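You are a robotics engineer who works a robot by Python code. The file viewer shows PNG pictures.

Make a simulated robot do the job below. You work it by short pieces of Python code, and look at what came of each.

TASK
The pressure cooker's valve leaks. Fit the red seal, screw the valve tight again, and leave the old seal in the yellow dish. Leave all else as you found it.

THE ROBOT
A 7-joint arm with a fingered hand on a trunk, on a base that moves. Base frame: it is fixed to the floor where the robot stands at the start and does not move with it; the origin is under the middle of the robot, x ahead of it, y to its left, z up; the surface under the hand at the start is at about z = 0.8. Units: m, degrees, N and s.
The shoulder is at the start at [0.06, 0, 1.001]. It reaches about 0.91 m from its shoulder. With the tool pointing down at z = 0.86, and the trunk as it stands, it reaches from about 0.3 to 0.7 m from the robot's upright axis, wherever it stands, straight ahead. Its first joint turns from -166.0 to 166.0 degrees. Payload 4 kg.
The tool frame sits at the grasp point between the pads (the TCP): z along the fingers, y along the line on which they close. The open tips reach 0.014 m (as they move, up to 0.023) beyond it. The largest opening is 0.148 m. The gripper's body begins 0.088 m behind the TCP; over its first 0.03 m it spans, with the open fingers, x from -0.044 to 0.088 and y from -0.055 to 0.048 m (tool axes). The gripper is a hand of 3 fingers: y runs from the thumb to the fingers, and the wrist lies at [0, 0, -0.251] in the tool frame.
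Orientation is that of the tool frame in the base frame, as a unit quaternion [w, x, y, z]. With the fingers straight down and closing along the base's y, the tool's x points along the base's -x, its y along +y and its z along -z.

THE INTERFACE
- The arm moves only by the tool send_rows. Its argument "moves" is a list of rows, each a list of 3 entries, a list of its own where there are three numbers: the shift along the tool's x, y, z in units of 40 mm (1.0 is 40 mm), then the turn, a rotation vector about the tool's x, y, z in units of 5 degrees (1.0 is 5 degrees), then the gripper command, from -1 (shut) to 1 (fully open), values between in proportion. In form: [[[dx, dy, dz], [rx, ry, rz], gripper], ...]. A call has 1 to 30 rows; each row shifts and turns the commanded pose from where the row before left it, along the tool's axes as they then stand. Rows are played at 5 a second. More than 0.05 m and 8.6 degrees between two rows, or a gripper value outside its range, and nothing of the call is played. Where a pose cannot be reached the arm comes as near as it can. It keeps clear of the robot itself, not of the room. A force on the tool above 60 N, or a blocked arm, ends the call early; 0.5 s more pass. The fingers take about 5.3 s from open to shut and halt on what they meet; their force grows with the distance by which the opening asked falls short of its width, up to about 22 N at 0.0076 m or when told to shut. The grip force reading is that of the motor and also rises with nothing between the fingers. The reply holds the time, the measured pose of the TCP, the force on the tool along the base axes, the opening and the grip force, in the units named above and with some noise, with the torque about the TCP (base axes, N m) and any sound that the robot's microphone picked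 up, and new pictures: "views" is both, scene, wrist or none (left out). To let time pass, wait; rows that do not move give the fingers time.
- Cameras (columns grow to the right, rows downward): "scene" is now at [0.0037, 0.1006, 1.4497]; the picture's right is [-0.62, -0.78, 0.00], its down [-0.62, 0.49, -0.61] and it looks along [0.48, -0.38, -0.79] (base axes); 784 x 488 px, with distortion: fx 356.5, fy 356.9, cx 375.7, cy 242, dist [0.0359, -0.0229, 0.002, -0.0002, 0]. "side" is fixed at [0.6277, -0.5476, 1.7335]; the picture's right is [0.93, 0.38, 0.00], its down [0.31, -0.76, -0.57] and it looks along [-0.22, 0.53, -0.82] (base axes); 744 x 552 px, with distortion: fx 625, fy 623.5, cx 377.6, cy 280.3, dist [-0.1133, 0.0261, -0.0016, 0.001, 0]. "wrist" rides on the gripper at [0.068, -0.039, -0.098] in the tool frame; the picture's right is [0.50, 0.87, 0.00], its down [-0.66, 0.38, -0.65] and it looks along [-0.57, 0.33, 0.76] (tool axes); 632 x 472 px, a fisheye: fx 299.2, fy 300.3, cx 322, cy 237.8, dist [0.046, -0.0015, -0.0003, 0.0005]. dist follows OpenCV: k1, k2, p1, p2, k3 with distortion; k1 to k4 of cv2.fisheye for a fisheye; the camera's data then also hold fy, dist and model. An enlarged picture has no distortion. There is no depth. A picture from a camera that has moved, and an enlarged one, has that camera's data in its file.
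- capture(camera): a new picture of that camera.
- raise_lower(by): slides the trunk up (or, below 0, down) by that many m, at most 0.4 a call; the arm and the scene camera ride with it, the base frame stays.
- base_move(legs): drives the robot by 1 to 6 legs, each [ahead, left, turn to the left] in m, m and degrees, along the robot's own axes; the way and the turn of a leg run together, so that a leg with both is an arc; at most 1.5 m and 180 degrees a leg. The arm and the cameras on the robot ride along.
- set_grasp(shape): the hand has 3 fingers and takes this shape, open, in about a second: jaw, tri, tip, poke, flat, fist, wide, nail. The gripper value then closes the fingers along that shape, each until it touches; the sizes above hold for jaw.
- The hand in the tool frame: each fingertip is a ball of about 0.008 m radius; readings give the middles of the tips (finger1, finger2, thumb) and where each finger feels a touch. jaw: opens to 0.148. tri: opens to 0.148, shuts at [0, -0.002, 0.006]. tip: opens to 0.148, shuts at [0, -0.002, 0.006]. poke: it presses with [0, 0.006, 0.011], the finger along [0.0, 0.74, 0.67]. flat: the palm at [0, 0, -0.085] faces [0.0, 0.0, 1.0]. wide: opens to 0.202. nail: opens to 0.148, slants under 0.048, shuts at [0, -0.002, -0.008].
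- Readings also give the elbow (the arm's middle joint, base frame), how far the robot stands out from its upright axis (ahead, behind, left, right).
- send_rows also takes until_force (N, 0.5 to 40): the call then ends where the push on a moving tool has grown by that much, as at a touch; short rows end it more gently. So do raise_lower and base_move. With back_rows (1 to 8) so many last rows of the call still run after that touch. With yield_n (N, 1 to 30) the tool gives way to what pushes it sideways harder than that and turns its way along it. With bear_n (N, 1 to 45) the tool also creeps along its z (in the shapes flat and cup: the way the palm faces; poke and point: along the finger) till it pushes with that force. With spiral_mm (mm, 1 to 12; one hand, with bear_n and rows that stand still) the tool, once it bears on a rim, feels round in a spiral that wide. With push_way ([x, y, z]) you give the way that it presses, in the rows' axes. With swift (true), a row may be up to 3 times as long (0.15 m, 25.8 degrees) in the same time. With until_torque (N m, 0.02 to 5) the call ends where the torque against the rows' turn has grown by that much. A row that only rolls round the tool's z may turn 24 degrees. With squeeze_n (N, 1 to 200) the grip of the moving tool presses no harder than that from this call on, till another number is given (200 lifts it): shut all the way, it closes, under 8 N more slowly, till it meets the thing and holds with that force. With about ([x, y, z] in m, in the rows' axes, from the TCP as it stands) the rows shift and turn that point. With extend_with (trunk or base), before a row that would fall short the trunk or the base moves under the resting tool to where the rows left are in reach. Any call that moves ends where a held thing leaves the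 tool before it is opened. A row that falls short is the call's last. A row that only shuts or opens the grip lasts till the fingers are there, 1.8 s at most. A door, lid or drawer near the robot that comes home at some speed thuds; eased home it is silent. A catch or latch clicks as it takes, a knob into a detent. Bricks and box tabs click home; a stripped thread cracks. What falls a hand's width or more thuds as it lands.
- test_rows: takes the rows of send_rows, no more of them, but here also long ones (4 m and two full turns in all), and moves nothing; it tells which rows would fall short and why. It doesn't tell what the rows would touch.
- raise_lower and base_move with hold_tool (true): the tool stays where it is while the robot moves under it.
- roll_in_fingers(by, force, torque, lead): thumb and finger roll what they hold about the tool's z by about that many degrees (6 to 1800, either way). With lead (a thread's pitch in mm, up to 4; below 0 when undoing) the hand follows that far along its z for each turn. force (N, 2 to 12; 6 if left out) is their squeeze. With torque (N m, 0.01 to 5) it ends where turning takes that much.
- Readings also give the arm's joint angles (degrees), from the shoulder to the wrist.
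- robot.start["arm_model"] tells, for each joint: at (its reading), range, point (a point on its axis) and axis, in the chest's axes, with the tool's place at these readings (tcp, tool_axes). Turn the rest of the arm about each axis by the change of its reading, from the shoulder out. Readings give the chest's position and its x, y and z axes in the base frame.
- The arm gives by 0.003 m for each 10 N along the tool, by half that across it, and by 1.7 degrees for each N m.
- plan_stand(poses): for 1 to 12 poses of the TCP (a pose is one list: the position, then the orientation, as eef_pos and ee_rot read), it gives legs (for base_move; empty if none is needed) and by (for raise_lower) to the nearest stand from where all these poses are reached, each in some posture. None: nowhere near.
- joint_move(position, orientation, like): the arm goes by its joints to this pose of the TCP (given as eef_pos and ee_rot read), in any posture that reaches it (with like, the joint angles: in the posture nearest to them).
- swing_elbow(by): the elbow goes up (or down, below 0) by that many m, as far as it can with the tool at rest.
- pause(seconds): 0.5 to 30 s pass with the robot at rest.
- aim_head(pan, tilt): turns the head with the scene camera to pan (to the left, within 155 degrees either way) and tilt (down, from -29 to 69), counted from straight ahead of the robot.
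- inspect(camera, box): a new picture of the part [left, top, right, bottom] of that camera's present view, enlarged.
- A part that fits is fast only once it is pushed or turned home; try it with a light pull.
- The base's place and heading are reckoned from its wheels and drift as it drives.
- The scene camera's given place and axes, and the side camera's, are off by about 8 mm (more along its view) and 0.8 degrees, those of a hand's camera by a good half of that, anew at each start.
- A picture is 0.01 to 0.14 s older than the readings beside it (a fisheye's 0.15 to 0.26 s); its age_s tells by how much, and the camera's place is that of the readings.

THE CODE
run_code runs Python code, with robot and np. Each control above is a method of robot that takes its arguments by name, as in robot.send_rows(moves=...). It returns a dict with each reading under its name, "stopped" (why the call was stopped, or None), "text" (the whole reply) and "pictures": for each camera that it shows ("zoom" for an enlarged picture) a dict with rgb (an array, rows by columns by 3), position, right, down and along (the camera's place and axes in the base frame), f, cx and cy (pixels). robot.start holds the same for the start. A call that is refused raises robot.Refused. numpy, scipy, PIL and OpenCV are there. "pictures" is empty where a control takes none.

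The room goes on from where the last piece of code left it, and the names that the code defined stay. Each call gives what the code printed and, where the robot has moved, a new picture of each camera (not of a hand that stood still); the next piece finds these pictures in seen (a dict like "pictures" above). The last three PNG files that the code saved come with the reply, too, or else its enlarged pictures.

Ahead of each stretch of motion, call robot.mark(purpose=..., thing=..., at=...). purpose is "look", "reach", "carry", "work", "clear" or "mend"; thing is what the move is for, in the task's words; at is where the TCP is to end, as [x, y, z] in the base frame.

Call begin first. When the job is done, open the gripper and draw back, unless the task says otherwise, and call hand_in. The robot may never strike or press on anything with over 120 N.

Request:
begin()

```text
The code runs in /workdir/runs/start0.
time_s: 0.0
eef_pos: [0.3684, -0.119, 1.0522]
ee_rot: [0.0, 0.001, 1.0, 0.001]
contact_force: [-0.6, -0.1, -0.3]
ft_torque: [-0.02, 0.03, 0.02]
gripper_width: 0.148
grip_force: 0.1
shape: jaw
fingertips: [[0.0704, 0.0411, 0.006], [-0.0706, 0.0409, 0.0061], [0.0007, -0.0825, 0.0062]]
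joint angles: [16.7, -5.0, -4.0, 107.9, -0.4, 77.1, -110.6]
elbow: [0.0673, -0.0038, 1.3383]
trunk travel left (down, up): [-0.436, 0.154]
robot x, y, heading: [0.0031, 0.0005, -0.2]
stands out: [0.451, 0.336, 0.32, 0.325]
chest position: [-0.0001, 0.0005, 1.0014]
chest axes: [[1.0, 0.0, 0.0], [0.0, 1.0, 0.0], [0.0, 0.0, 1.0]]
head pan, tilt: [-38.4, 52.3]
at 0 s; pictures: scene, wrist, side
```

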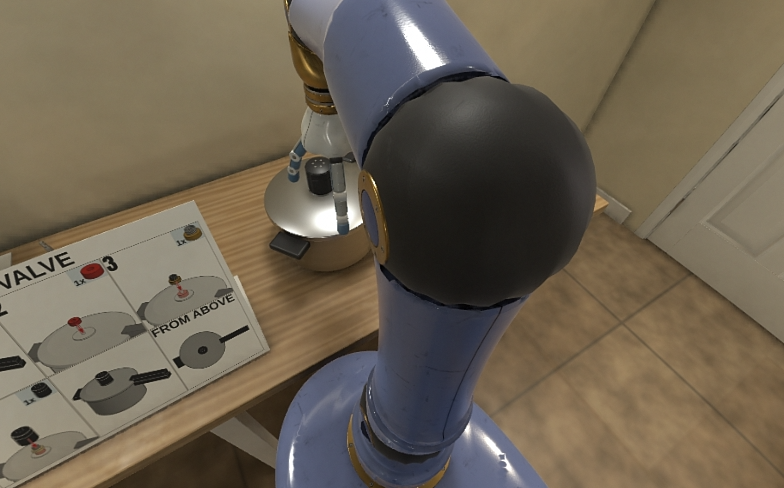

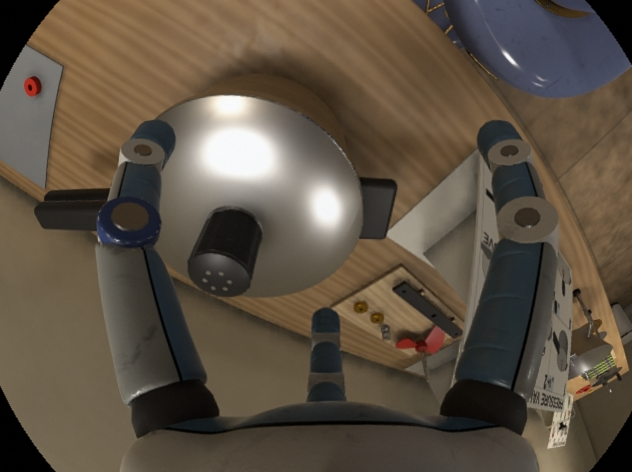

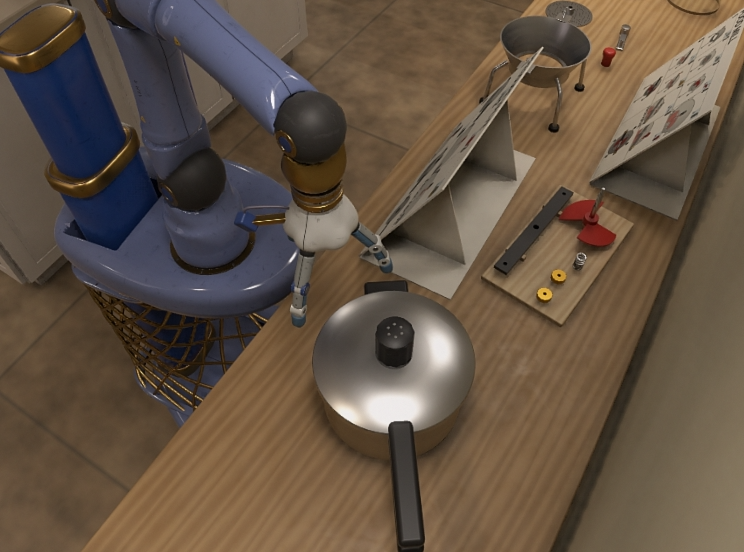

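```python
import json
for k,v in robot.start.items():
    if k not in('pictures','text'): print(k,v)
for c,p in robot.start['pictures'].items():
    print(c,{k:v for k,v in p.items() if k!='rgb'})
r=robot.inspect(camera='scene',box=[0,190,290,488])
r=robot.inspect(camera='side',box=[330,290,460,400])
```

```text
stopped None
time_s 0.0
eef_pos [0.3684, -0.119, 1.0522]
ee_rot [0.0, 0.001, 1.0, 0.001]
contact_force [-0.6, -0.1, -0.3]
ft_torque [-0.02, 0.03, 0.02]
gripper_width 0.148
grip_force 0.1
shape jaw
fingertips [[0.0704, 0.0411, 0.006], [-0.0706, 0.0409, 0.0061], [0.0007, -0.0825, 0.0062]]
joint angles [16.7, -5.0, -4.0, 107.9, -0.4, 77.1, -110.6]
elbow [0.0673, -0.0038, 1.3383]
trunk travel left (down, up) [-0.436, 0.154]
robot x, y, heading [0.0031, 0.0005, -0.2]
stands out [0.451, 0.336, 0.32, 0.325]
chest position [-0.0001, 0.0005, 1.0014]
chest axes [[1.0, 0.0, 0.0], [0.0, 1.0, 0.0], [0.0, 0.0, 1.0]]
head pan, tilt [-38.4, 52.3]
arm_model {'at': [16.72, -5.01, -4.01, 107.92, -0.36, 77.08, -110.64], 'range': [[-164.0, 164.0], [-84.0, 118.0], [-147.0, 147.0], [2.0, 147.0], [-164.0, 164.0], [-115.0, 115.0], [-172.0, 172.0]], 'point': [[0.06, 0.0, -0.1617], [0.06, 0.0, 0.0002], [0.0515, 0.0025, 0.1008], [0.0658, -0.0045, 0.3387], [0.1678, -0.0431, 0.3511], [0.3684, -0.1187, 0.302], [0.3684, -0.1187, 0.232]], 'axis': [[0.0, 0.0, -1.0], [0.2878, 0.9577, 0.0], [-0.0837, 0.0251, 0.9962], [0.3538, 0.9353, 0.0062], [0.9122, -0.3435, -0.2235], [0.3524, 0.9358, 0.0], [0.0001, 0.0, -1.0]], 'slides': [False, False, False, False, False, False, False], 'tcp': [0.3684, -0.1187, 0.0513], 'tool_axes': [[-1.0, -0.0001, -0.0001], [-0.0001, 1.0, 0.0], [0.0001, 0.0, -1.0]]}
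scene {'position': array([0.0037, 0.1006, 1.4497]), 'right': array([-0.6208, -0.7839,  0.    ]), 'down': array([-0.6203,  0.4912, -0.6115]), 'along': array([ 0.4794, -0.3797, -0.7912]), 'f': 356.5, 'cx': 375.7, 'cy': 242.0, 'fy': 356.9, 'dist': array([ 0.0359, -0.0229,  0.002 , -0.0002,  0.    ]), 'model': 'radial', 'age_s': 0.043}
wrist {'position': array([ 0.3017, -0.1582,  1.1491]), 'right': array([-4.987e-01,  8.667e-01, -2.000e-04]), 'down': array([0.6555, 0.3774, 0.6541]), 'along': array([ 0.567 ,  0.3261, -0.7563]), 'f': 299.2, 'cx': 322.0, 'cy': 237.8, 'fy': 300.3, 'dist': array([ 0.046 , -0.0015, -0.0003,  0.0005]), 'model': 'fisheye', 'age_s': 0.249}
side {'position': array([ 0.6277, -0.5476,  1.7335]), 'right': array([0.9261, 0.3772, 0.    ]), 'down': array([ 0.3094, -0.7598, -0.5717]), 'along': array([-0.2156,  0.5295, -0.8204]), 'f': 625.0, 'cx': 377.6, 'cy': 280.3, 'fy': 623.5, 'dist': array([-0.1133,  0.0261, -0.0016,  0.001 ,  0.    ]), 'model': 'radial', 'age_s': 0.113}
at 0 s; pictures: 002_zoom.png, 003_zoom.png
```

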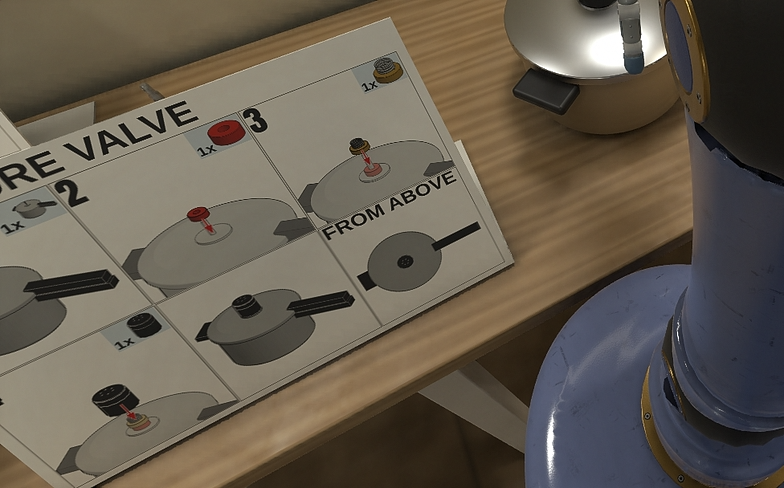

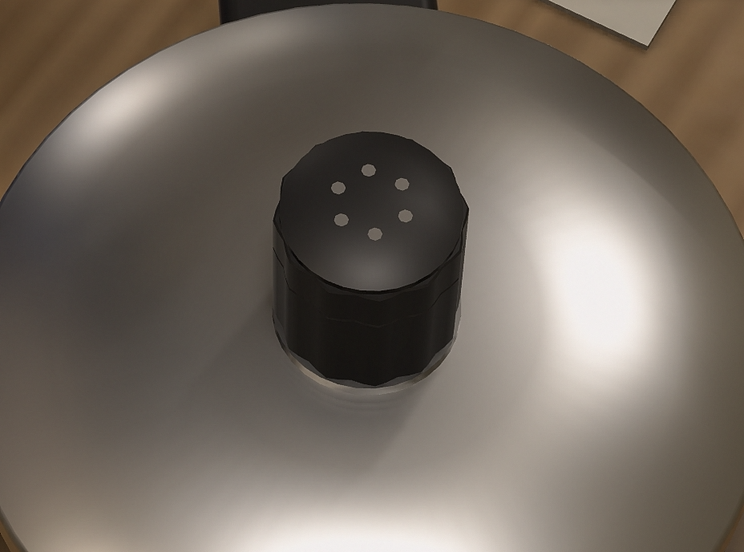

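```python
r=robot.inspect(camera='scene',box=[120,210,250,330])
r=robot.inspect(camera='scene',box=[20,250,150,370])
r=robot.inspect(camera='scene',box=[0,370,130,488])
```

```text
at 0 s; pictures: 004_zoom.png, 005_zoom.png, 006_zoom.png
```

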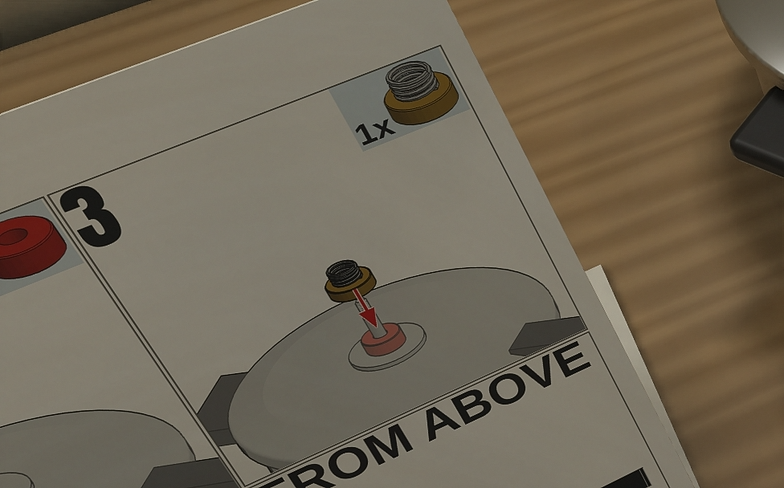

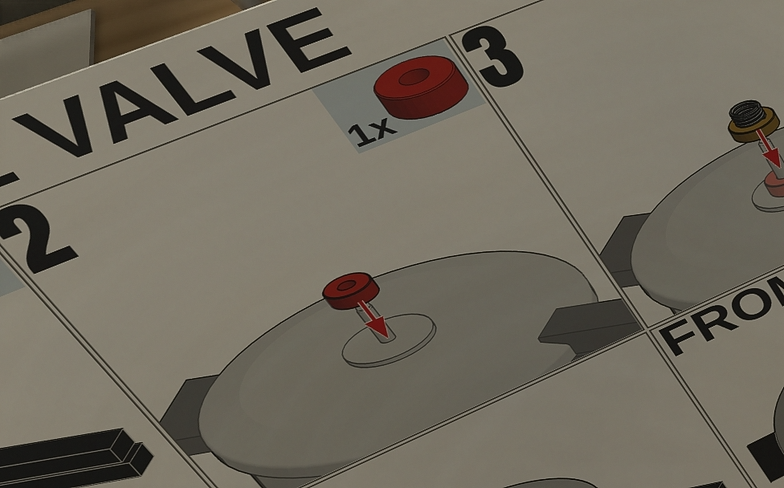

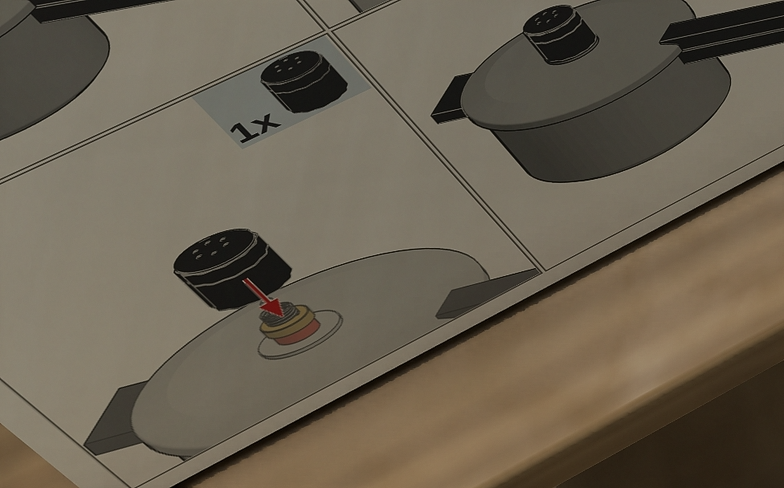

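```python
r=robot.inspect(camera='wrist',box=[0,30,110,200])
r=robot.inspect(camera='wrist',box=[170,190,290,310])
r=robot.inspect(camera='scene',box=[270,130,400,270])
```

```text
at 0 s; pictures: 007_zoom.png, 008_zoom.png, 009_zoom.png
```

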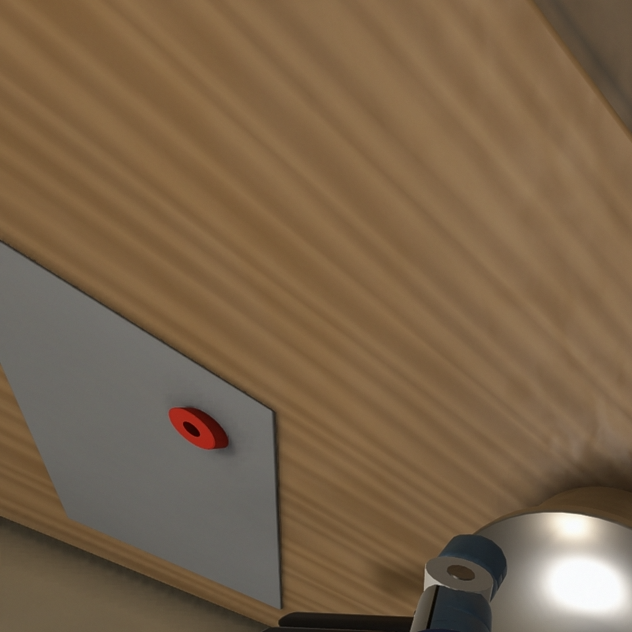

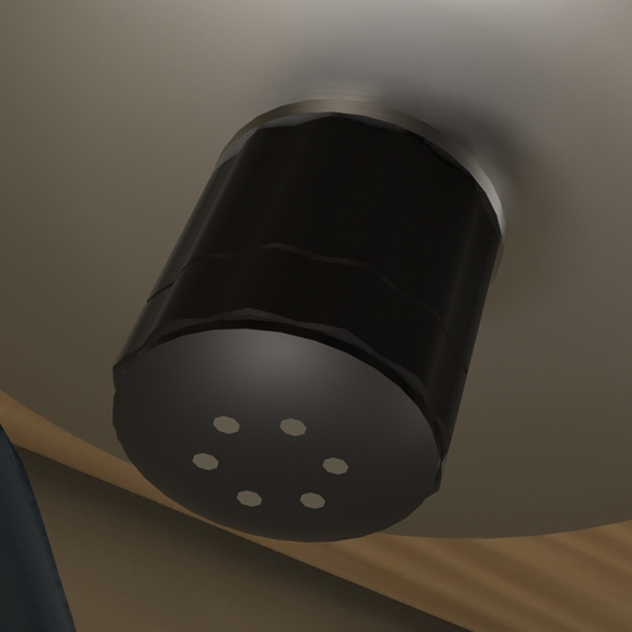

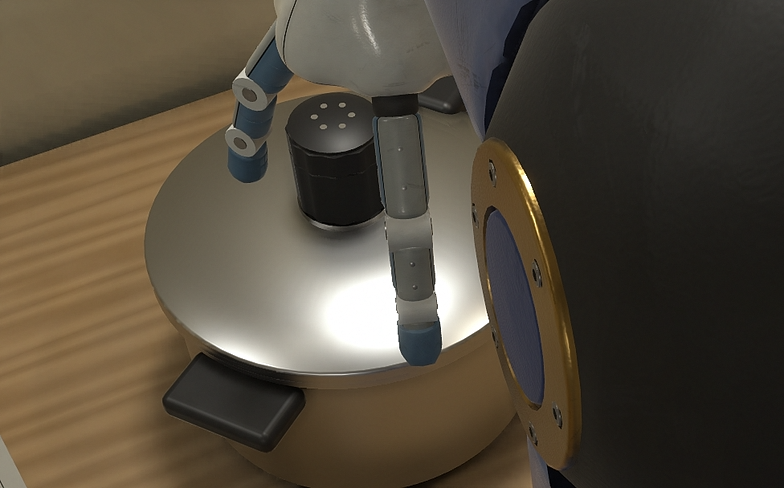

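```python
import cv2
from scipy.spatial.transform import Rotation as Rot
from PIL import Image, ImageDraw
def Kof(p): return np.array([[p['f'],0,p['cx']],[0,p.get('fy',p['f']),p['cy']],[0,0,1.]])
def Rof(p): return np.stack([p['right'],p['down'],p['along']],1)
def ray(p,u,v):
    pts=np.array([[[u,v]]],float)
    d=p.get('dist',None)
    if d is None: n=np.array([(u-p['cx'])/p['f'],(v-p['cy'])/p.get('fy',p['f'])])
    elif p.get('model')=='fisheye': n=cv2.fisheye.undistortPoints(pts,Kof(p),np.array(d,float))[0,0]
    else: n=cv2.undistortPoints(pts,Kof(p),np.array(d,float))[0,0]
    w=Rof(p)@np.array([n[0],n[1],1.]); return np.array(p['position'],float),w/np.linalg.norm(w)
def proj(p,X):
    X=np.atleast_2d(np.array(X,float)); c=(X-p['position'])@np.linalg.inv(Rof(p)).T
    d=p.get('dist',None)
    if d is None: return np.stack([p['f']*c[:,0]/c[:,2]+p['cx'],p.get('fy',p['f'])*c[:,1]/c[:,2]+p['cy']],1)
    if p.get('model')=='fisheye': return cv2.fisheye.projectPoints(c[None],np.zeros(3),np.zeros(3),Kof(p),np.array(d,float))[0][0]
    return cv2.projectPoints(c,np.zeros(3),np.zeros(3),Kof(p),np.array(d,float))[0][:,0]
def onz(p,u,v,z):
    o,d=ray(p,u,v); return o+d*(z-o[2])/d[2]
def tri(rays):
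    A=np.zeros((3,3));b=np.zeros(3)
    for o,d in rays:
        M=np.eye(3)-np.outer(d,d);A+=M;b+=M@o
    X=np.linalg.solve(A,b)
    return X,[np.linalg.norm(np.cross(X-o,d)) for o,d in rays]
np.set_printoptions(precision=4,suppress=True)
S0=robot.start['pictures']
zs=robot.inspect(camera='side',box=[330,290,460,400])['pictures']['zoom']
zw=robot.inspect(camera='wrist',box=[170,190,290,310])['pictures']['zoom']
zc=robot.inspect(camera='scene',box=[270,130,400,270])['pictures']['zoom']
print({k:v for k,v in zs.items() if k!='rgb'})
def dots(p,box,thr):
    g=p['rgb'].astype(float).mean(2)
    x0,y0,x1,y1=box
    sub=g[y0:y1,x0:x1]; bg=cv2.medianBlur(sub.astype(np.uint8),51).astype(float)
    n,l,st,ce=cv2.connectedComponentsWithStats(((sub-bg)>thr).astype(np.uint8))
    return [(ce[i]+[x0,y0],st[i,4]) for i in range(1,n) if st[i,4]>15]
for p,b in((zs,(320,155,425,250)),(zw,(180,400,360,520)),(zc,(300,97,362,135))):
    print(dots(p,b,20))
a=ray(zs,371.7,202);b=ray(zw,270,463);c=ray(zc,333,116)
print(tri([a,b,c]),tri([a,b]),tri([a,c]),tri([b,c]))
print('seal',onz(S0['wrist'],32,86,0.81))
```

```text
{'position': array([ 0.6277, -0.5476,  1.7335]), 'right': array([0.9261, 0.3772, 0.    ]), 'down': array([ 0.3094, -0.7598, -0.5717]), 'along': array([-0.2156,  0.5295, -0.8204]), 'f': 3103.2, 'cx': 284.9, 'cy': -48.5, 'age_s': 0.113}
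[(array([368.0504, 169.777 ]), np.int32(139)), (array([401.4783, 183.6377]), np.int32(138)), (array([337.8043, 187.3986]), np.int32(138)), (array([404.9433, 215.5248]), np.int32(141)), (array([340.7931, 219.3724]), np.int32(145)), (array([374.5255, 233.6204]), np.int32(137))]
[(array([225.828 , 424.4286]), np.int32(343)), (array([292.5512, 426.8042]), np.int32(332)), (array([205.1752, 461.1057]), np.int32(331)), (array([335.0126, 465.544 ]), np.int32(318)), (array([248.8467, 498.1   ]), np.int32(300)), (array([312.0433, 500.2133]), np.int32(300)), (array([190.8509, 513.0965]), np.int32(114))]
[(array([303.6053,  98.5789]), np.int32(38)), (array([323.3103, 105.2414]), np.int32(29)), (array([341.75  , 104.6786]), np.int32(28)), (array([351.1724, 114.1034]), np.int32(29)), (array([313.9, 116.2]), np.int32(30)), (array([323.    , 126.2414]), np.int32(29)), (array([341.7857, 125.3214]), np.int32(28))]
(array([ 0.489 , -0.1443,  1.0042]), [np.float64(0.00037475562663132425), np.float64(0.0006593178423502161), np.float64(0.0004643270245829174)]) (array([ 0.489 , -0.144 ,  1.0037]), [np.float64(0.0003974392112519352), np.float64(0.0003974392112519716)]) (array([ 0.4892, -0.1447,  1.0045]), [np.float64(0.00012560068093282856), np.float64(0.0001256006809327784)]) (array([ 0.4876, -0.1439,  1.0055]), [np.float64(0.00035971050941004476), np.float64(0.0003597105094099155)])
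seal [ 0.516  -0.5014  0.81  ]
at 0 s; pictures: 010_zoom.png, 011_zoom.png, 012_zoom.png
```

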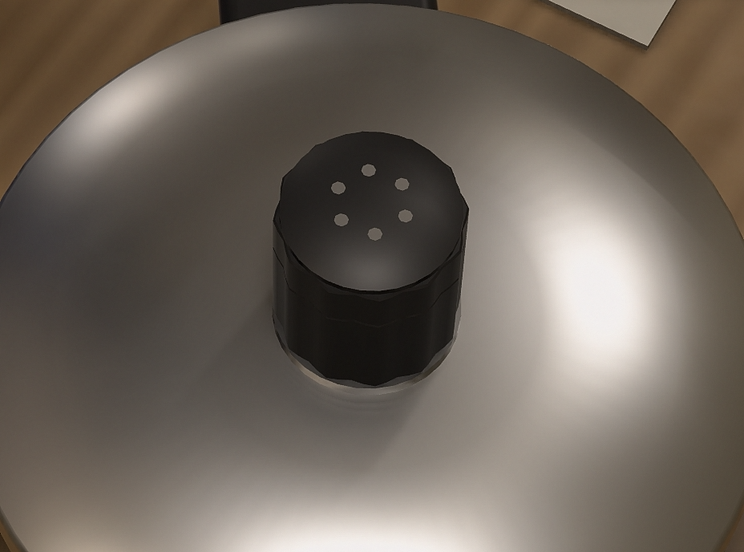

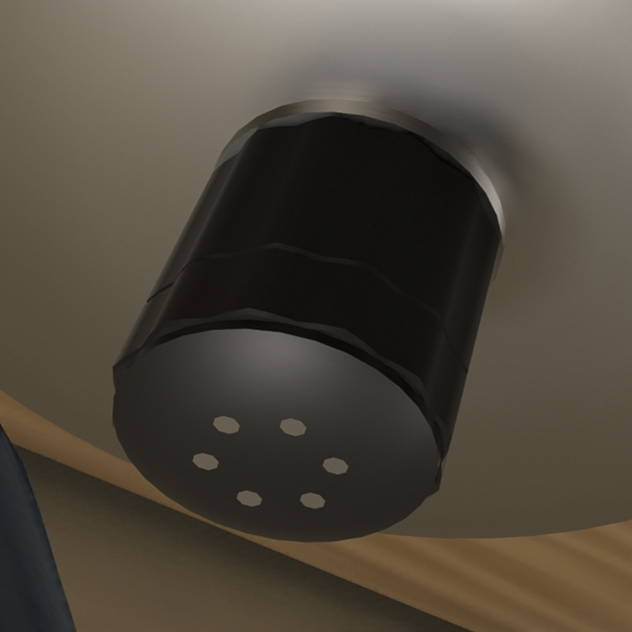

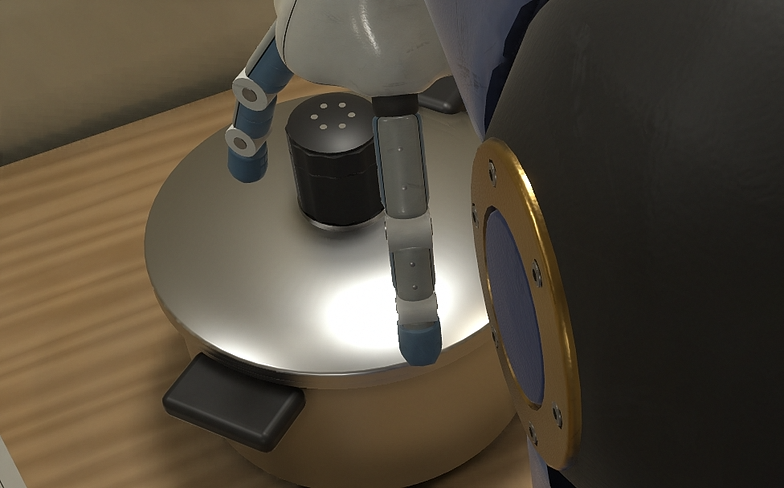

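```python
print(onz(S0['scene'],606,204,0.8),onz(S0['scene'],378,330,0.8),onz(S0['scene'],300,155,0.8))
for uv in [(62,66),(45,185),(28,48),(0,165)]: print(uv,onz(S0['wrist'],*uv,0.8))
for uv in [(80,550),(550,550),(300,330),(660,290)]: print(uv,onz(S0['side'],*uv,0.8))
robot.inspect(camera='scene',box=[540,130,680,260])
robot.inspect(camera='wrist',box=[0,90,50,190])
robot.inspect(camera='side',box=[440,0,744,330])
```

```text
[ 0.1364 -0.7342  0.8   ] [ 0.2266 -0.0816  0.8   ] [ 0.7742 -0.2364  0.8   ]
(62, 66) [ 0.4757 -0.4543  0.8   ]
(45, 185) [ 0.699  -0.4859  0.8   ]
(28, 48) [ 0.4678 -0.5259  0.8   ]
(0, 165) [ 0.7057 -0.6078  0.8   ]
(80, 550) [ 0.1624 -0.5525  0.8   ]
(550, 550) [ 0.789  -0.2896  0.8   ]
(300, 330) [ 0.2977 -0.093   0.8   ]
(660, 290) [0.872  0.2303 0.8   ]
at 0 s; pictures: 013_zoom.png, 014_zoom.png, 015_zoom.png
```

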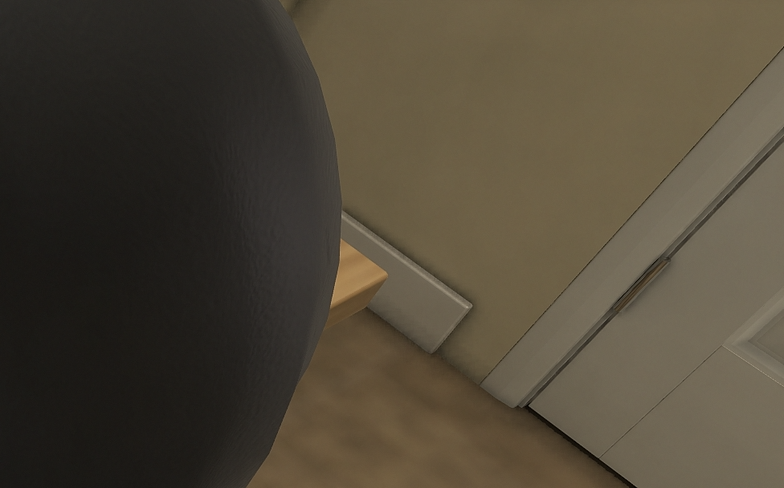

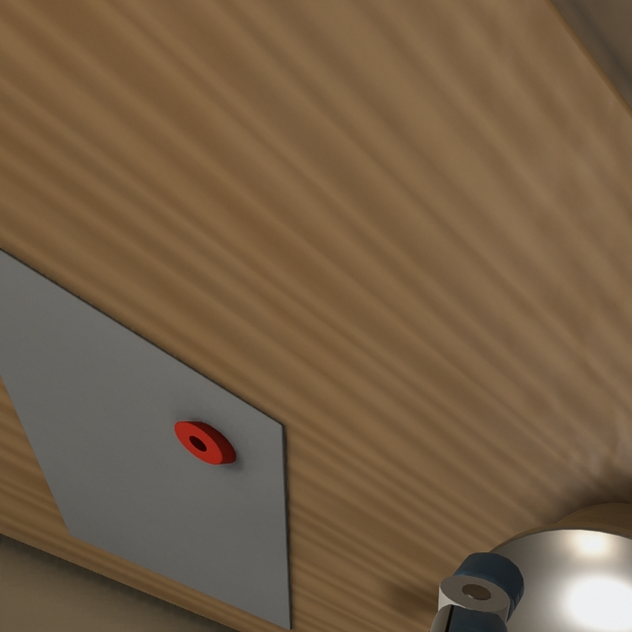

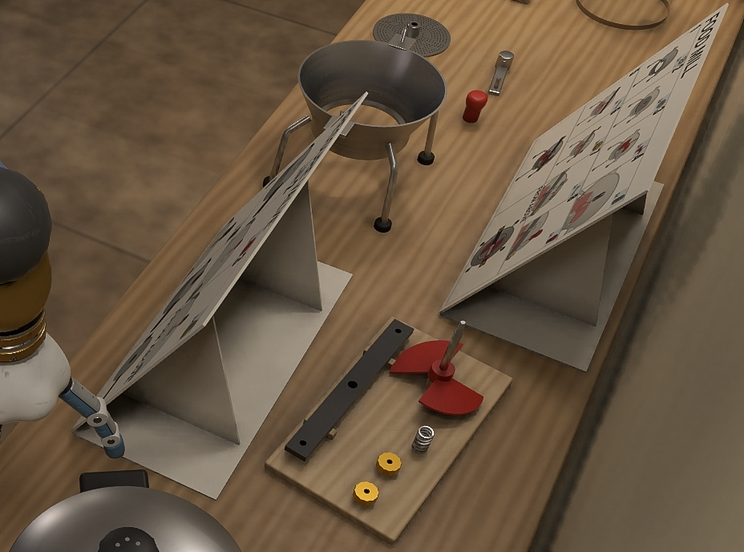

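```python
z1=robot.inspect(camera='side',box=[420,210,620,340])['pictures']['zoom']
z2=robot.inspect(camera='wrist',box=[320,200,480,360])['pictures']['zoom']
```

```text
at 0 s; pictures: 016_zoom.png, 017_zoom.png
```

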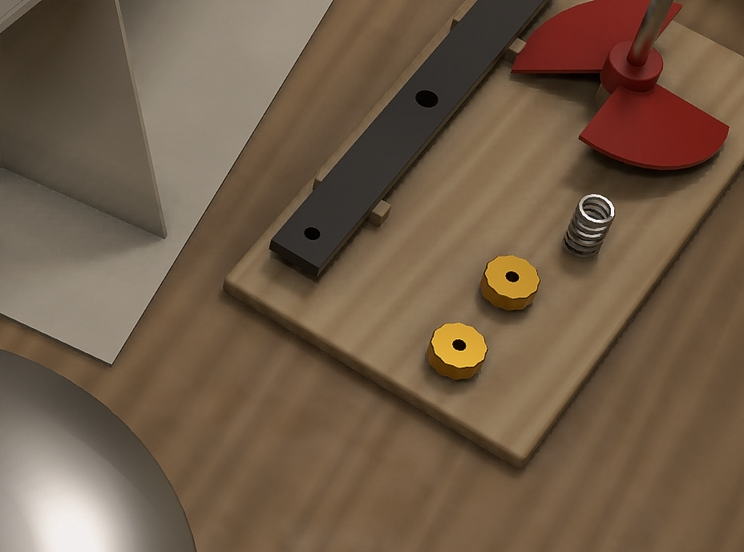

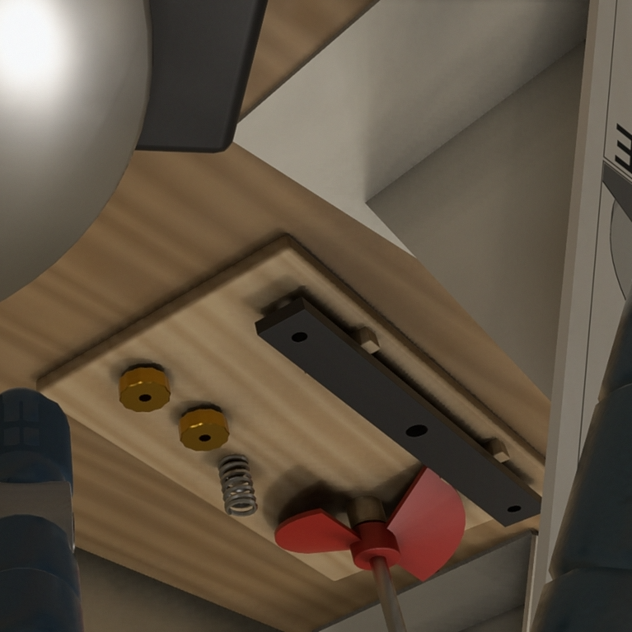

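```python
for a,b in [((165,237),(366,203)),((459,345),(145,398)),((312,233),(299,337)),((426,98),(416,430)),((225,291),(287,233))]:
    print(tri([ray(z1,*a),ray(z2,*b)]))
def circ(c,r,n=72):
    t=np.linspace(0,2*np.pi,n);return np.stack([c[0]+r*np.cos(t),c[1]+r*np.sin(t),np.full(n,c[2])],1)
def overlay(p,curves,name,scale=1,gain=1.0):
    im=Image.fromarray(np.clip(255*(p['rgb']/255.)**(1/gain),0,255).astype(np.uint8))
    if scale!=1: im=im.resize((int(im.width*scale),int(im.height*scale)),Image.BICUBIC)
    d=ImageDraw.Draw(im)
    cols=['lime','cyan','magenta','yellow','red','white']
    for i,c in enumerate(curves):
        uv=(proj(p,c)+.5)*scale-.5
        for q in uv: d.ellipse([q[0]-.7,q[1]-.7,q[0]+.7,q[1]+.7],fill=cols[i%6])
    im.save(name)
C=np.array([0.489,-0.1442])
cs=[circ([*C,1.0],0.0255),circ([*C,0.951],0.0265),circ([*C,0.947],0.0265)]
overlay(zs,cs,'a.png',gain=1.8);overlay(zw,cs,'b.png',gain=1.8);overlay(zc,cs,'c.png',gain=1.8)
```

```text
(array([0.5171, 0.1637, 0.7868]), [np.float64(0.003623050866016727), np.float64(0.003623050866016764)])
(array([0.6724, 0.1375, 0.8125]), [np.float64(0.004705748465096253), np.float64(0.0047057484650963885)])
(array([0.5878, 0.1731, 0.8156]), [np.float64(0.004248132189088133), np.float64(0.004248132189088251)])
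(array([0.6186, 0.2821, 0.8157]), [np.float64(0.005328488966943658), np.float64(0.005328488966943779)])
(array([0.5553, 0.147 , 0.7821]), [np.float64(0.00437427091373427), np.float64(0.004374270913734222)])
at 0 s; pictures: a.png, b.png, c.png
```

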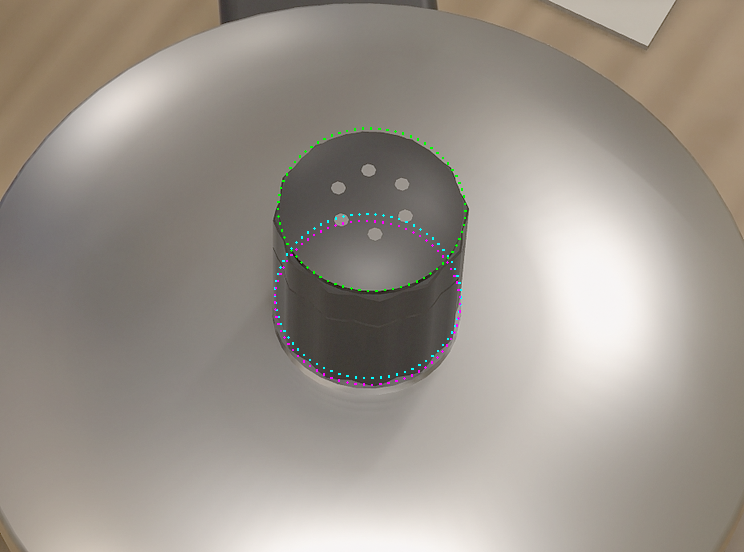

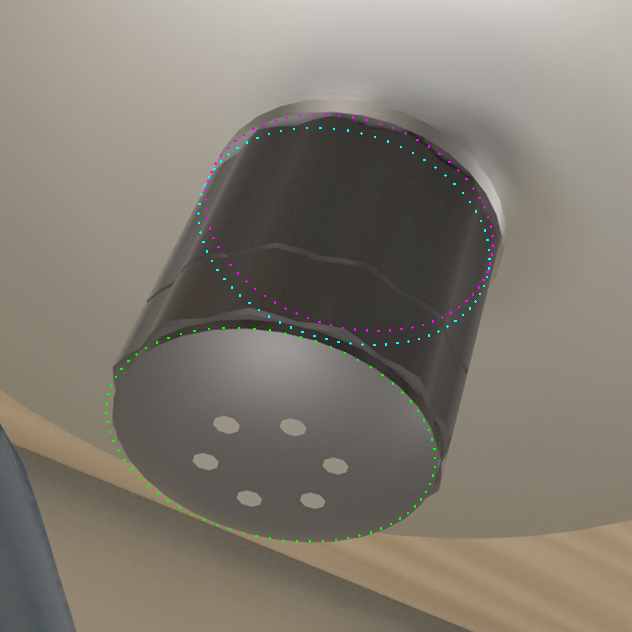

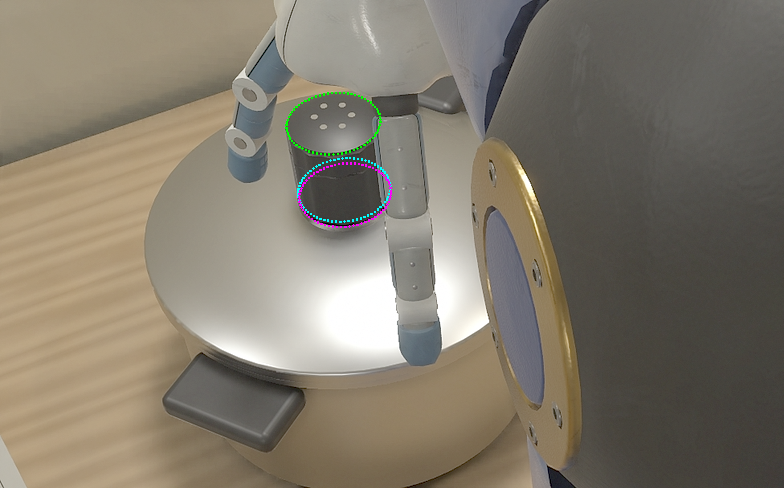

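```python
R0=np.diag([-1.,1,-1])
def Ryaw(psi): return Rot.from_euler('z',psi,degrees=True).as_matrix()@R0
def q2R(q): return Rot.from_quat([q[1],q[2],q[3],q[0]]).as_matrix()
def R2q(R):
    q=Rot.from_matrix(R).as_quat(); return [q[3],q[0],q[1],q[2]]
def yawof(R):
    M=R@R0; return np.degrees(np.arctan2(M[1,0]-M[0,1],M[0,0]+M[1,1]))
def g_of(w): return float(np.clip(2*w/0.148-1,-1,1))
ST={'p':np.array([0.3684,-0.1187,1.0525]),'yaw':0.0,'g':1.0,'last':robot.start}
LOG=[]
def show(r,full=False):
    ST['last']=r; LOG.append({k:v for k,v in r.items() if k!='pictures'})
    if full: print(r['text']); return
    R=q2R(r['ee_rot'])
    print('t',r['time_s'],'p',r['eef_pos'],'yaw %.1f'%yawof(R),'z',R[:2,2].round(4),'F',r['contact_force'],'T',r['ft_torque'],'w',r['gripper_width'],'gf',r['grip_force'],'j7',r['joint angles'][6],'stop',r['stopped'])
def mkrows(wps,p=None,yaw=None,g=None):
    # wps: list of (pos, yaw, grip) one per row
    p=ST['p'].copy() if p is None else np.array(p); yaw=ST['yaw'] if yaw is None else yaw
    rows=[]
    for q,y,gg in wps:
        d=Ryaw(yaw).T@(np.array(q)-p)/0.04
        rows.append([[float(x) for x in d],[0.,0.,float(-(y-yaw)/5)],float(gg)])
        p=np.array(q,float);yaw=y
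    return rows,p,yaw
def line(p1,yaw1=None,g1=None,step=0.025,dyaw=8.4,n=None,p0=None,yaw0=None,g0=None,ramp=False):
    p0=ST['p'] if p0 is None else np.array(p0,float); yaw0=ST['yaw'] if yaw0 is None else yaw0; g0=ST['g'] if g0 is None else g0
    yaw1=yaw0 if yaw1 is None else yaw1; g1=g0 if g1 is None else g1; p1=np.array(p1,float)
    if n is None: n=int(max(1,np.ceil(np.linalg.norm(p1-p0)/step-1e-9),np.ceil(abs(yaw1-yaw0)/dyaw-1e-9)))
    return [(p0+(p1-p0)*(i/n),yaw0+(yaw1-yaw0)*i/n,(g0+(g1-g0)*i/n) if ramp else g1) for i in range(1,n+1)]
def resync(r):
    ST['p']=np.array(r['eef_pos']); y=yawof(q2R(r['ee_rot']))
    ST['yaw']=y
def play(wps,full=False,**kw):
    rows,p,yaw=mkrows(wps)
    r=robot.send_rows(moves=rows,**kw)
    ST['p']=p;ST['yaw']=yaw;ST['g']=wps[-1][2]
    show(r,full)
    if r['stopped']: resync(r)
    return r
zseal0=robot.inspect(camera='wrist',box=[0,30,110,200])['pictures']['zoom']
rows,_,_=mkrows(line([0.489,-0.144,1.045],-265,n=6)+[(np.array([0.489,-0.144,0.985]),-265,1)])
print(robot.test_rows(moves=rows)['text'])
for tgt in ([0.52,-0.50,0.82],[0.56,-0.56,0.83],[0.45,-0.65,0.83],[0.36,-0.42,0.83],[0.6,-0.52,0.83]):
    rows,_,_=mkrows([(np.array([tgt[0],tgt[1],1.03]),0,1),(np.array(tgt),0,1)])
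    print(tgt,robot.test_rows(moves=rows)['text'])
```

```text
every row is in reach
fingertips at the last pose, as now bent (base frame): [[0.454, -0.218, 0.979], [0.442, -0.077, 0.979], [0.571, -0.137, 0.979]]
[0.52, -0.5, 0.82] would fall short: row 1, 2 (row 1: the arm is stretched; short by 0.086 m and 0.0 degrees; no clear posture reaches the last pose from here; it does with the base 0.0 m ahead and -0.1 to the left; it does with the tool turned by [-11.0, -11.0, 0.0] degrees about the base axes; with extend_with the robot looks for a place from which the rows are in reach)
fingertips at the last pose, as now bent (base frame): [[0.449, -0.459, 0.814], [0.591, -0.459, 0.814], [0.52, -0.582, 0.814]]
[0.56, -0.56, 0.83] would fall short: row 1, 2 (row 1: the arm is stretched; short by 0.16 m and 0.0 degrees; no clear posture reaches the last pose from here; it does with the base 0.141 m ahead and -0.141 to the left; with extend_with the robot looks for a place from which the rows are in reach)
fingertips at the last pose, as now bent (base frame): [[0.489, -0.519, 0.824], [0.631, -0.519, 0.824], [0.56, -0.642, 0.824]]
[0.45, -0.65, 0.83] would fall short: row 1, 2 (row 1: the arm is stretched; short by 0.175 m and 0.0 degrees; no clear posture reaches the last pose from here; it does with the base 0.0 m ahead and -0.2 to the left; with extend_with the robot looks for a place from which the rows are in reach)
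fingertips at the last pose, as now bent (base frame): [[0.379, -0.609, 0.824], [0.521, -0.609, 0.824], [0.45, -0.732, 0.824]]
[0.36, -0.42, 0.83] every row is in reach
fingertips at the last pose, as now bent (base frame): [[0.289, -0.379, 0.824], [0.431, -0.379, 0.824], [0.36, -0.502, 0.824]]
[0.6, -0.52, 0.83] would fall short: row 1, 2 (row 1: the arm is stretched; short by 0.157 m and 0.0 degrees; no clear posture reaches the last pose from here; it does with the base 0.141 m ahead and -0.141 to the left; with extend_with the robot looks for a place from which the rows are in reach)
fingertips at the last pose, as now bent (base frame): [[0.529, -0.479, 0.824], [0.671, -0.479, 0.824], [0.6, -0.602, 0.824]]
at 0 s; pictures: scene, wrist, side, 018_zoom.png
```

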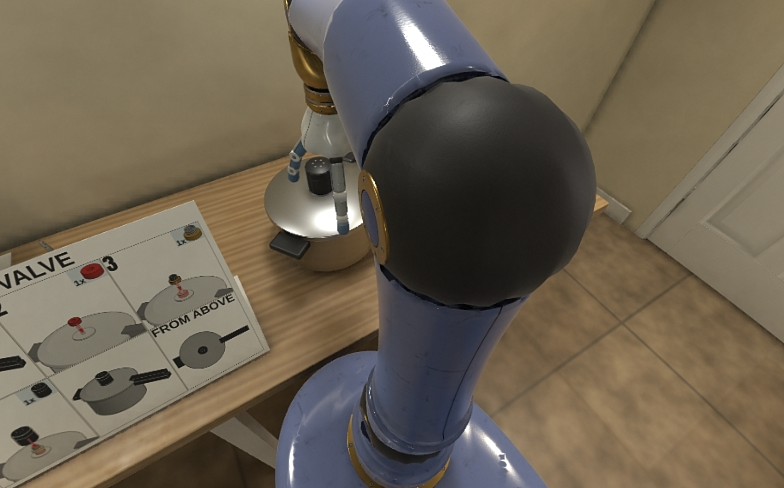

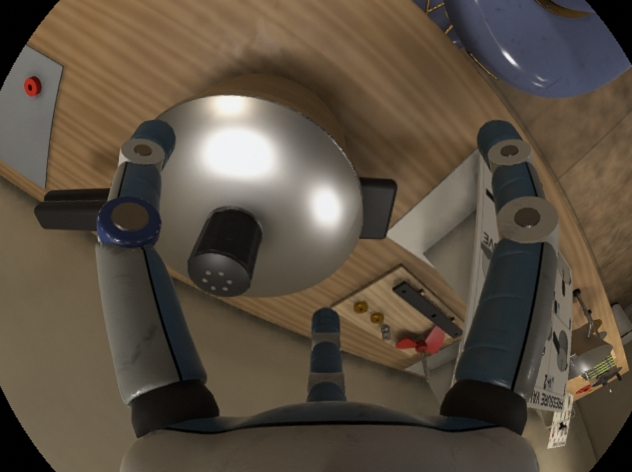

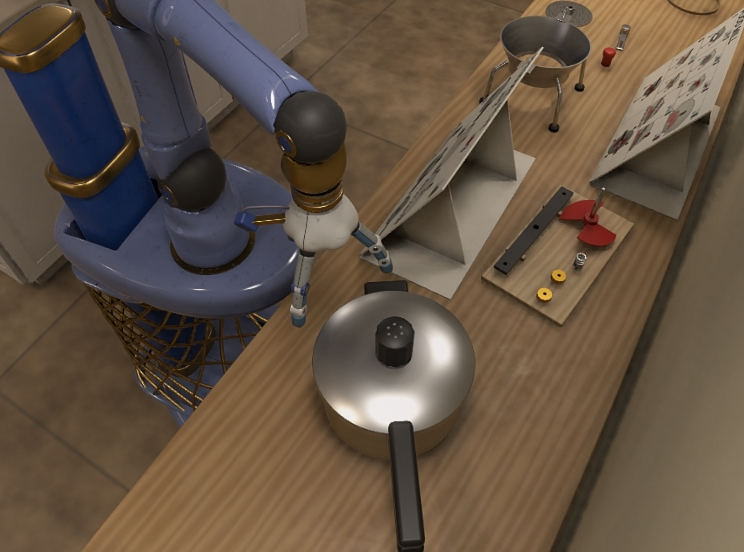

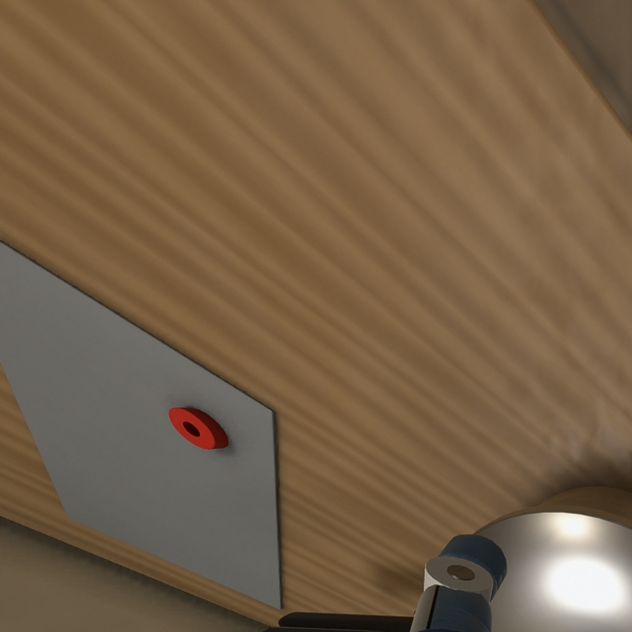

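```python
def topdown(p,z=0.79,xr=(-0.1,1.2),yr=(-1.1,1.3),res=0.003):
    xs=np.arange(xr[1],xr[0],-res);ys=np.arange(yr[1],yr[0],-res)
    Y,X=np.meshgrid(ys,xs);P=np.stack([X.ravel(),Y.ravel(),np.full(X.size,z)],1)
    c=(P-p['position'])@Rof(p); ang=np.degrees(np.arccos(c[:,2]/np.linalg.norm(c,axis=1)))
    uv=proj(p,P); uv[ang>(80 if p.get('model')=='fisheye' else 56)]=-10
    uv=uv.reshape(*X.shape,2).astype(np.float32)
    return cv2.remap(p['rgb'],uv[...,0],uv[...,1],cv2.INTER_LINEAR)
ims=[topdown(S0[c]) for c in('scene','wrist','side')]
Image.fromarray(np.vstack(ims)).save('a.png')
z=robot.inspect(camera='wrist',box=[540,270,632,450])['pictures']['zoom'];Image.fromarray(z['rgb']).save('b.png')
```

```text
at 0 s; pictures: a.png, b.png
```

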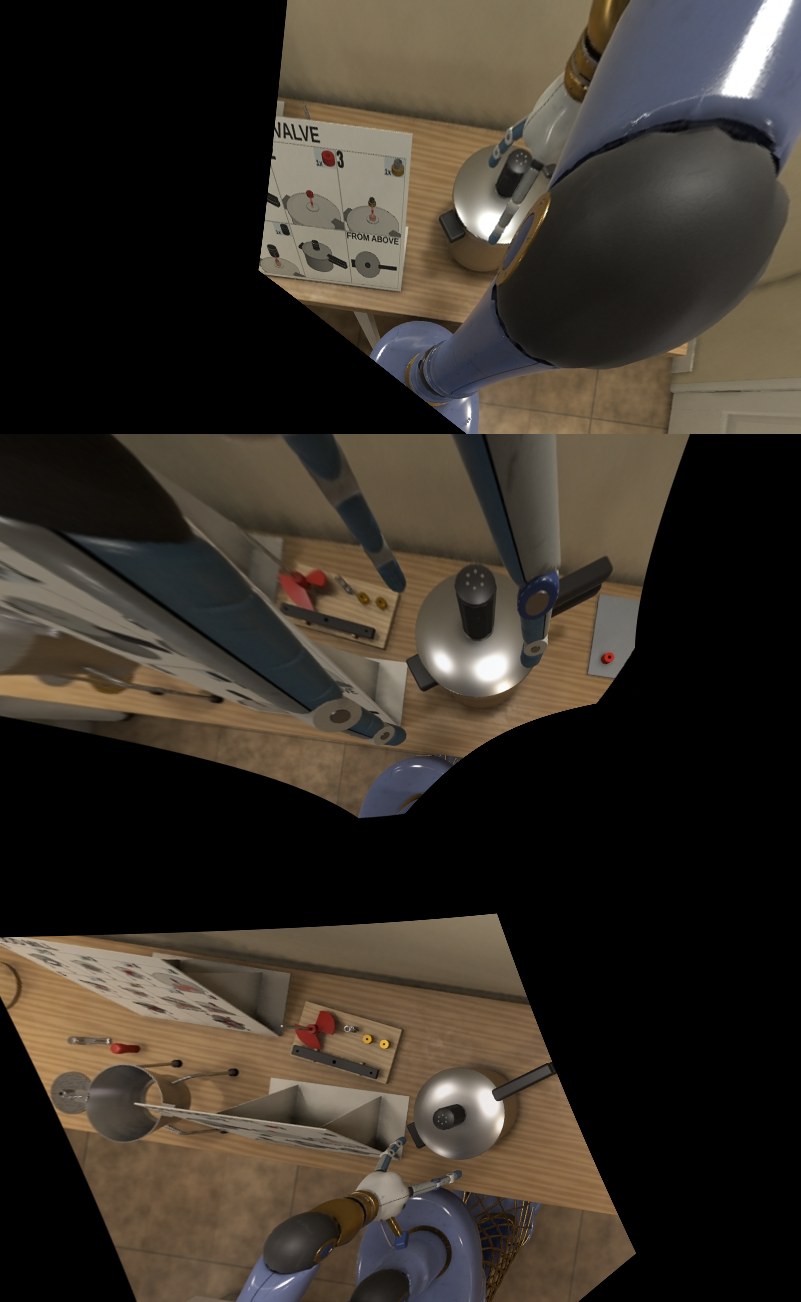

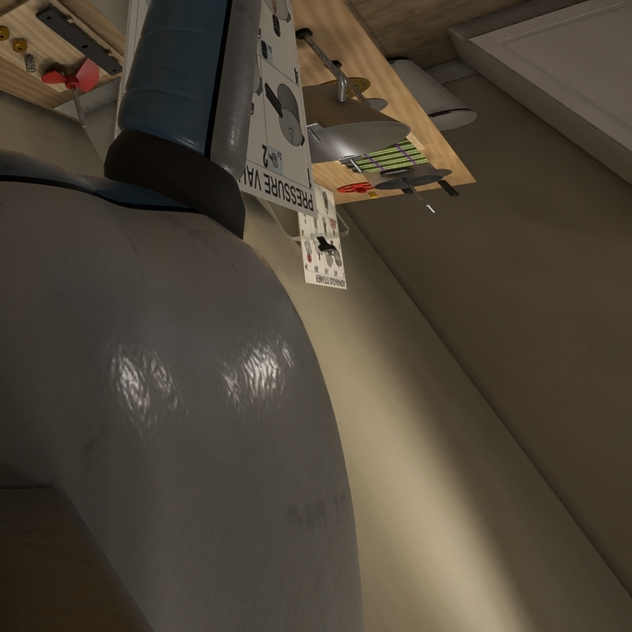

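```python
robot.mark(purpose='reach',thing="the valve's cap, from a stand that also reaches the red seal and the dish",at=[0.368,-0.119,1.052])
r=robot.base_move(legs=[[-0.04,-0.28,0]],hold_tool=True)
show(r,True)
```

```text
time_s: 6.4
eef_pos: [0.3696, -0.1228, 1.0512]
ee_rot: [0.0, 0.001, 1.0, 0.001]
contact_force: [0.1, -0.5, 0.3]
ft_torque: [-0.01, 0.05, 0.01]
gripper_width: 0.148
grip_force: 0.0
shape: jaw
fingertips: [[0.0704, 0.0411, 0.006], [-0.0706, 0.0409, 0.0061], [0.0007, -0.0825, 0.0062]]
joint angles: [-5.3, 4.3, 20.7, 98.0, -1.6, 78.0, -63.7]
elbow: [0.0778, -0.2661, 1.3336]
trunk travel left (down, up): [-0.436, 0.154]
robot x, y, heading: [-0.0441, -0.2821, -0.1]
stands out: [0.491, 0.333, 0.326, 0.322]
chest position: [-0.0397, -0.2837, 1.0007]
chest axes: [[1.0, -0.0005, 0.0], [0.0005, 1.0, -0.0003], [0.0, 0.0003, 1.0]]
head pan, tilt: [-38.4, 52.3]
at 6 s; pictures: scene, wrist, side
```

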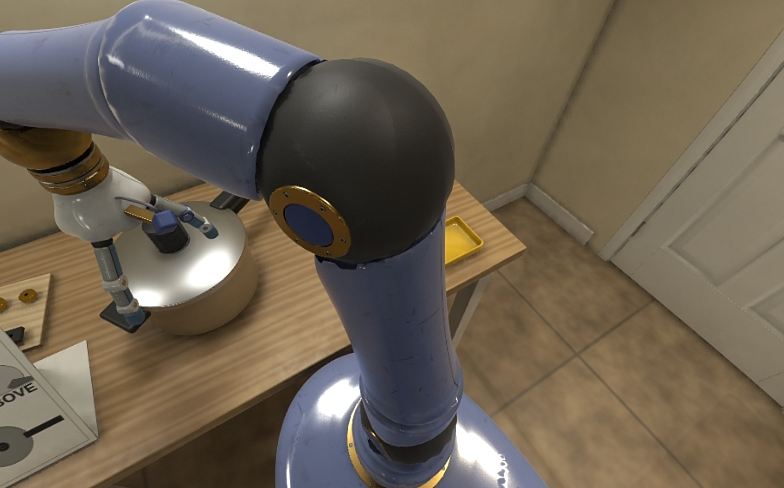

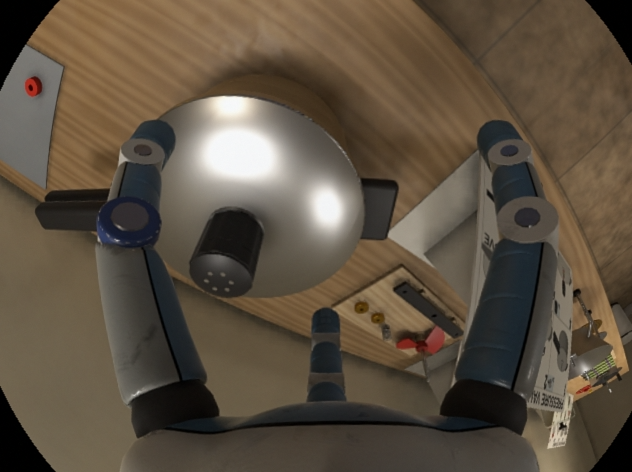

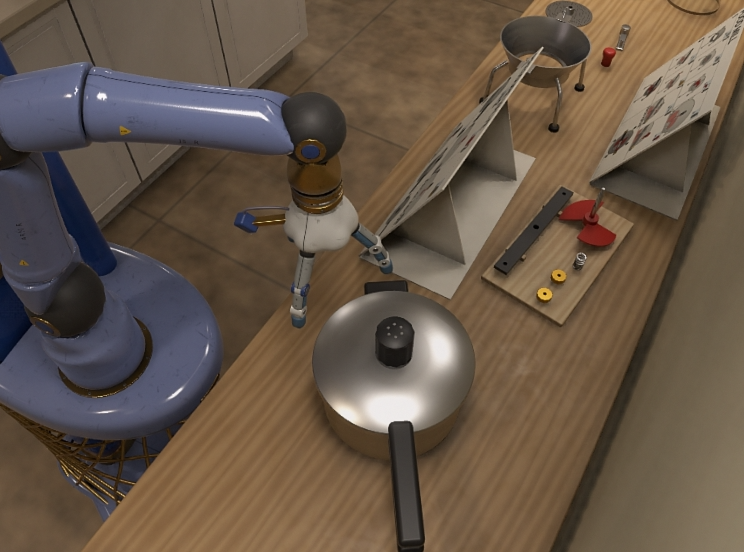

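```python
S1=dict(seen)
print('dish',[onz(S1['scene'],*uv,0.81) for uv in[(457,216),(484,243),(447,264)]])
pw=S0['wrist']; Rt0=np.array(robot.start['arm_model']['tool_axes']).T
Rcam_t=Rt0.T@Rof(pw); tcam_t=Rt0.T@(pw['position']-np.array([0.3684,-0.119,1.0522]))
print(Rcam_t,tcam_t)
VIEWS=[]
def toolpose(w):
    U,_,Vt=np.linalg.svd(Rof(w)@np.linalg.inv(Rcam_t));R=U@Vt
    return w['position']-R@tcam_t,R
def zoomat(cam,X,half=50,base=None):
    w=base if base is not None else robot.capture(camera=cam)['pictures'][cam]
    u,v=proj(w,X)[0]; H,W=w['rgb'].shape[:2]
    box=[int(max(0,u-half)),int(max(0,v-half)),int(min(W,u+half)),int(min(H,v+half))]
    z=robot.inspect(camera=cam,box=box)['pictures']['zoom']
    if cam=='wrist': z['tp'],z['tR']=toolpose(w)
    z['cam']=cam
    return z
def save(z,name,gain=1.0): Image.fromarray(np.clip(255*(z['rgb']/255.)**(1/gain),0,255).astype(np.uint8)).save(name)
CAP=np.array([0.489,-0.147,1.004]);SEAL=np.array([0.516,-0.503,0.805]);NUT=np.array([0.665,0.16,0.815])
v1={k:zoomat('wrist',X,55) for k,X in(('cap',CAP),('seal',SEAL),('nut',NUT))}
print(v1['cap']['tp'],v1['cap']['tR'])
resync(r)
robot.mark(purpose='reach',thing="the valve's cap",at=[0.489,-0.147,0.985])
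r=play(line([0.44,-0.138,1.05],-115,g_of(0.115),ramp=True))
v2={k:zoomat('wrist',X,h) for k,X,h in(('cap',CAP,75),('seal',SEAL,55))}
v2['full']=robot.capture(camera='wrist')['pictures']['wrist']
save(v2['cap'],'a.png');save(v2['seal'],'b.png')
```

```text
dish [array([ 0.2924, -0.6915,  0.81  ]), array([ 0.1978, -0.6795,  0.81  ]), array([ 0.209 , -0.5732,  0.81  ])]
[[ 0.4986 -0.6556 -0.567 ]
 [ 0.8667  0.3773  0.326 ]
 [ 0.0002 -0.654   0.7564]] [ 0.0667 -0.0392 -0.0969]
[ 0.3674 -0.1226  1.0529] [[-1.     -0.0012  0.0007]
 [-0.0012  1.     -0.0013]
 [-0.0007 -0.0013 -1.    ]]
t 9.6 p [0.4398, -0.1379, 1.0515] yaw -115.2 z [-0.0012 -0.0055] F [0.0, 0.0, 0.3] T [-0.03, 0.04, -0.02] w 0.113 gf 0.1 j7 46.4 stop None
at 10 s; pictures: scene, wrist, side, a.png, b.png
```

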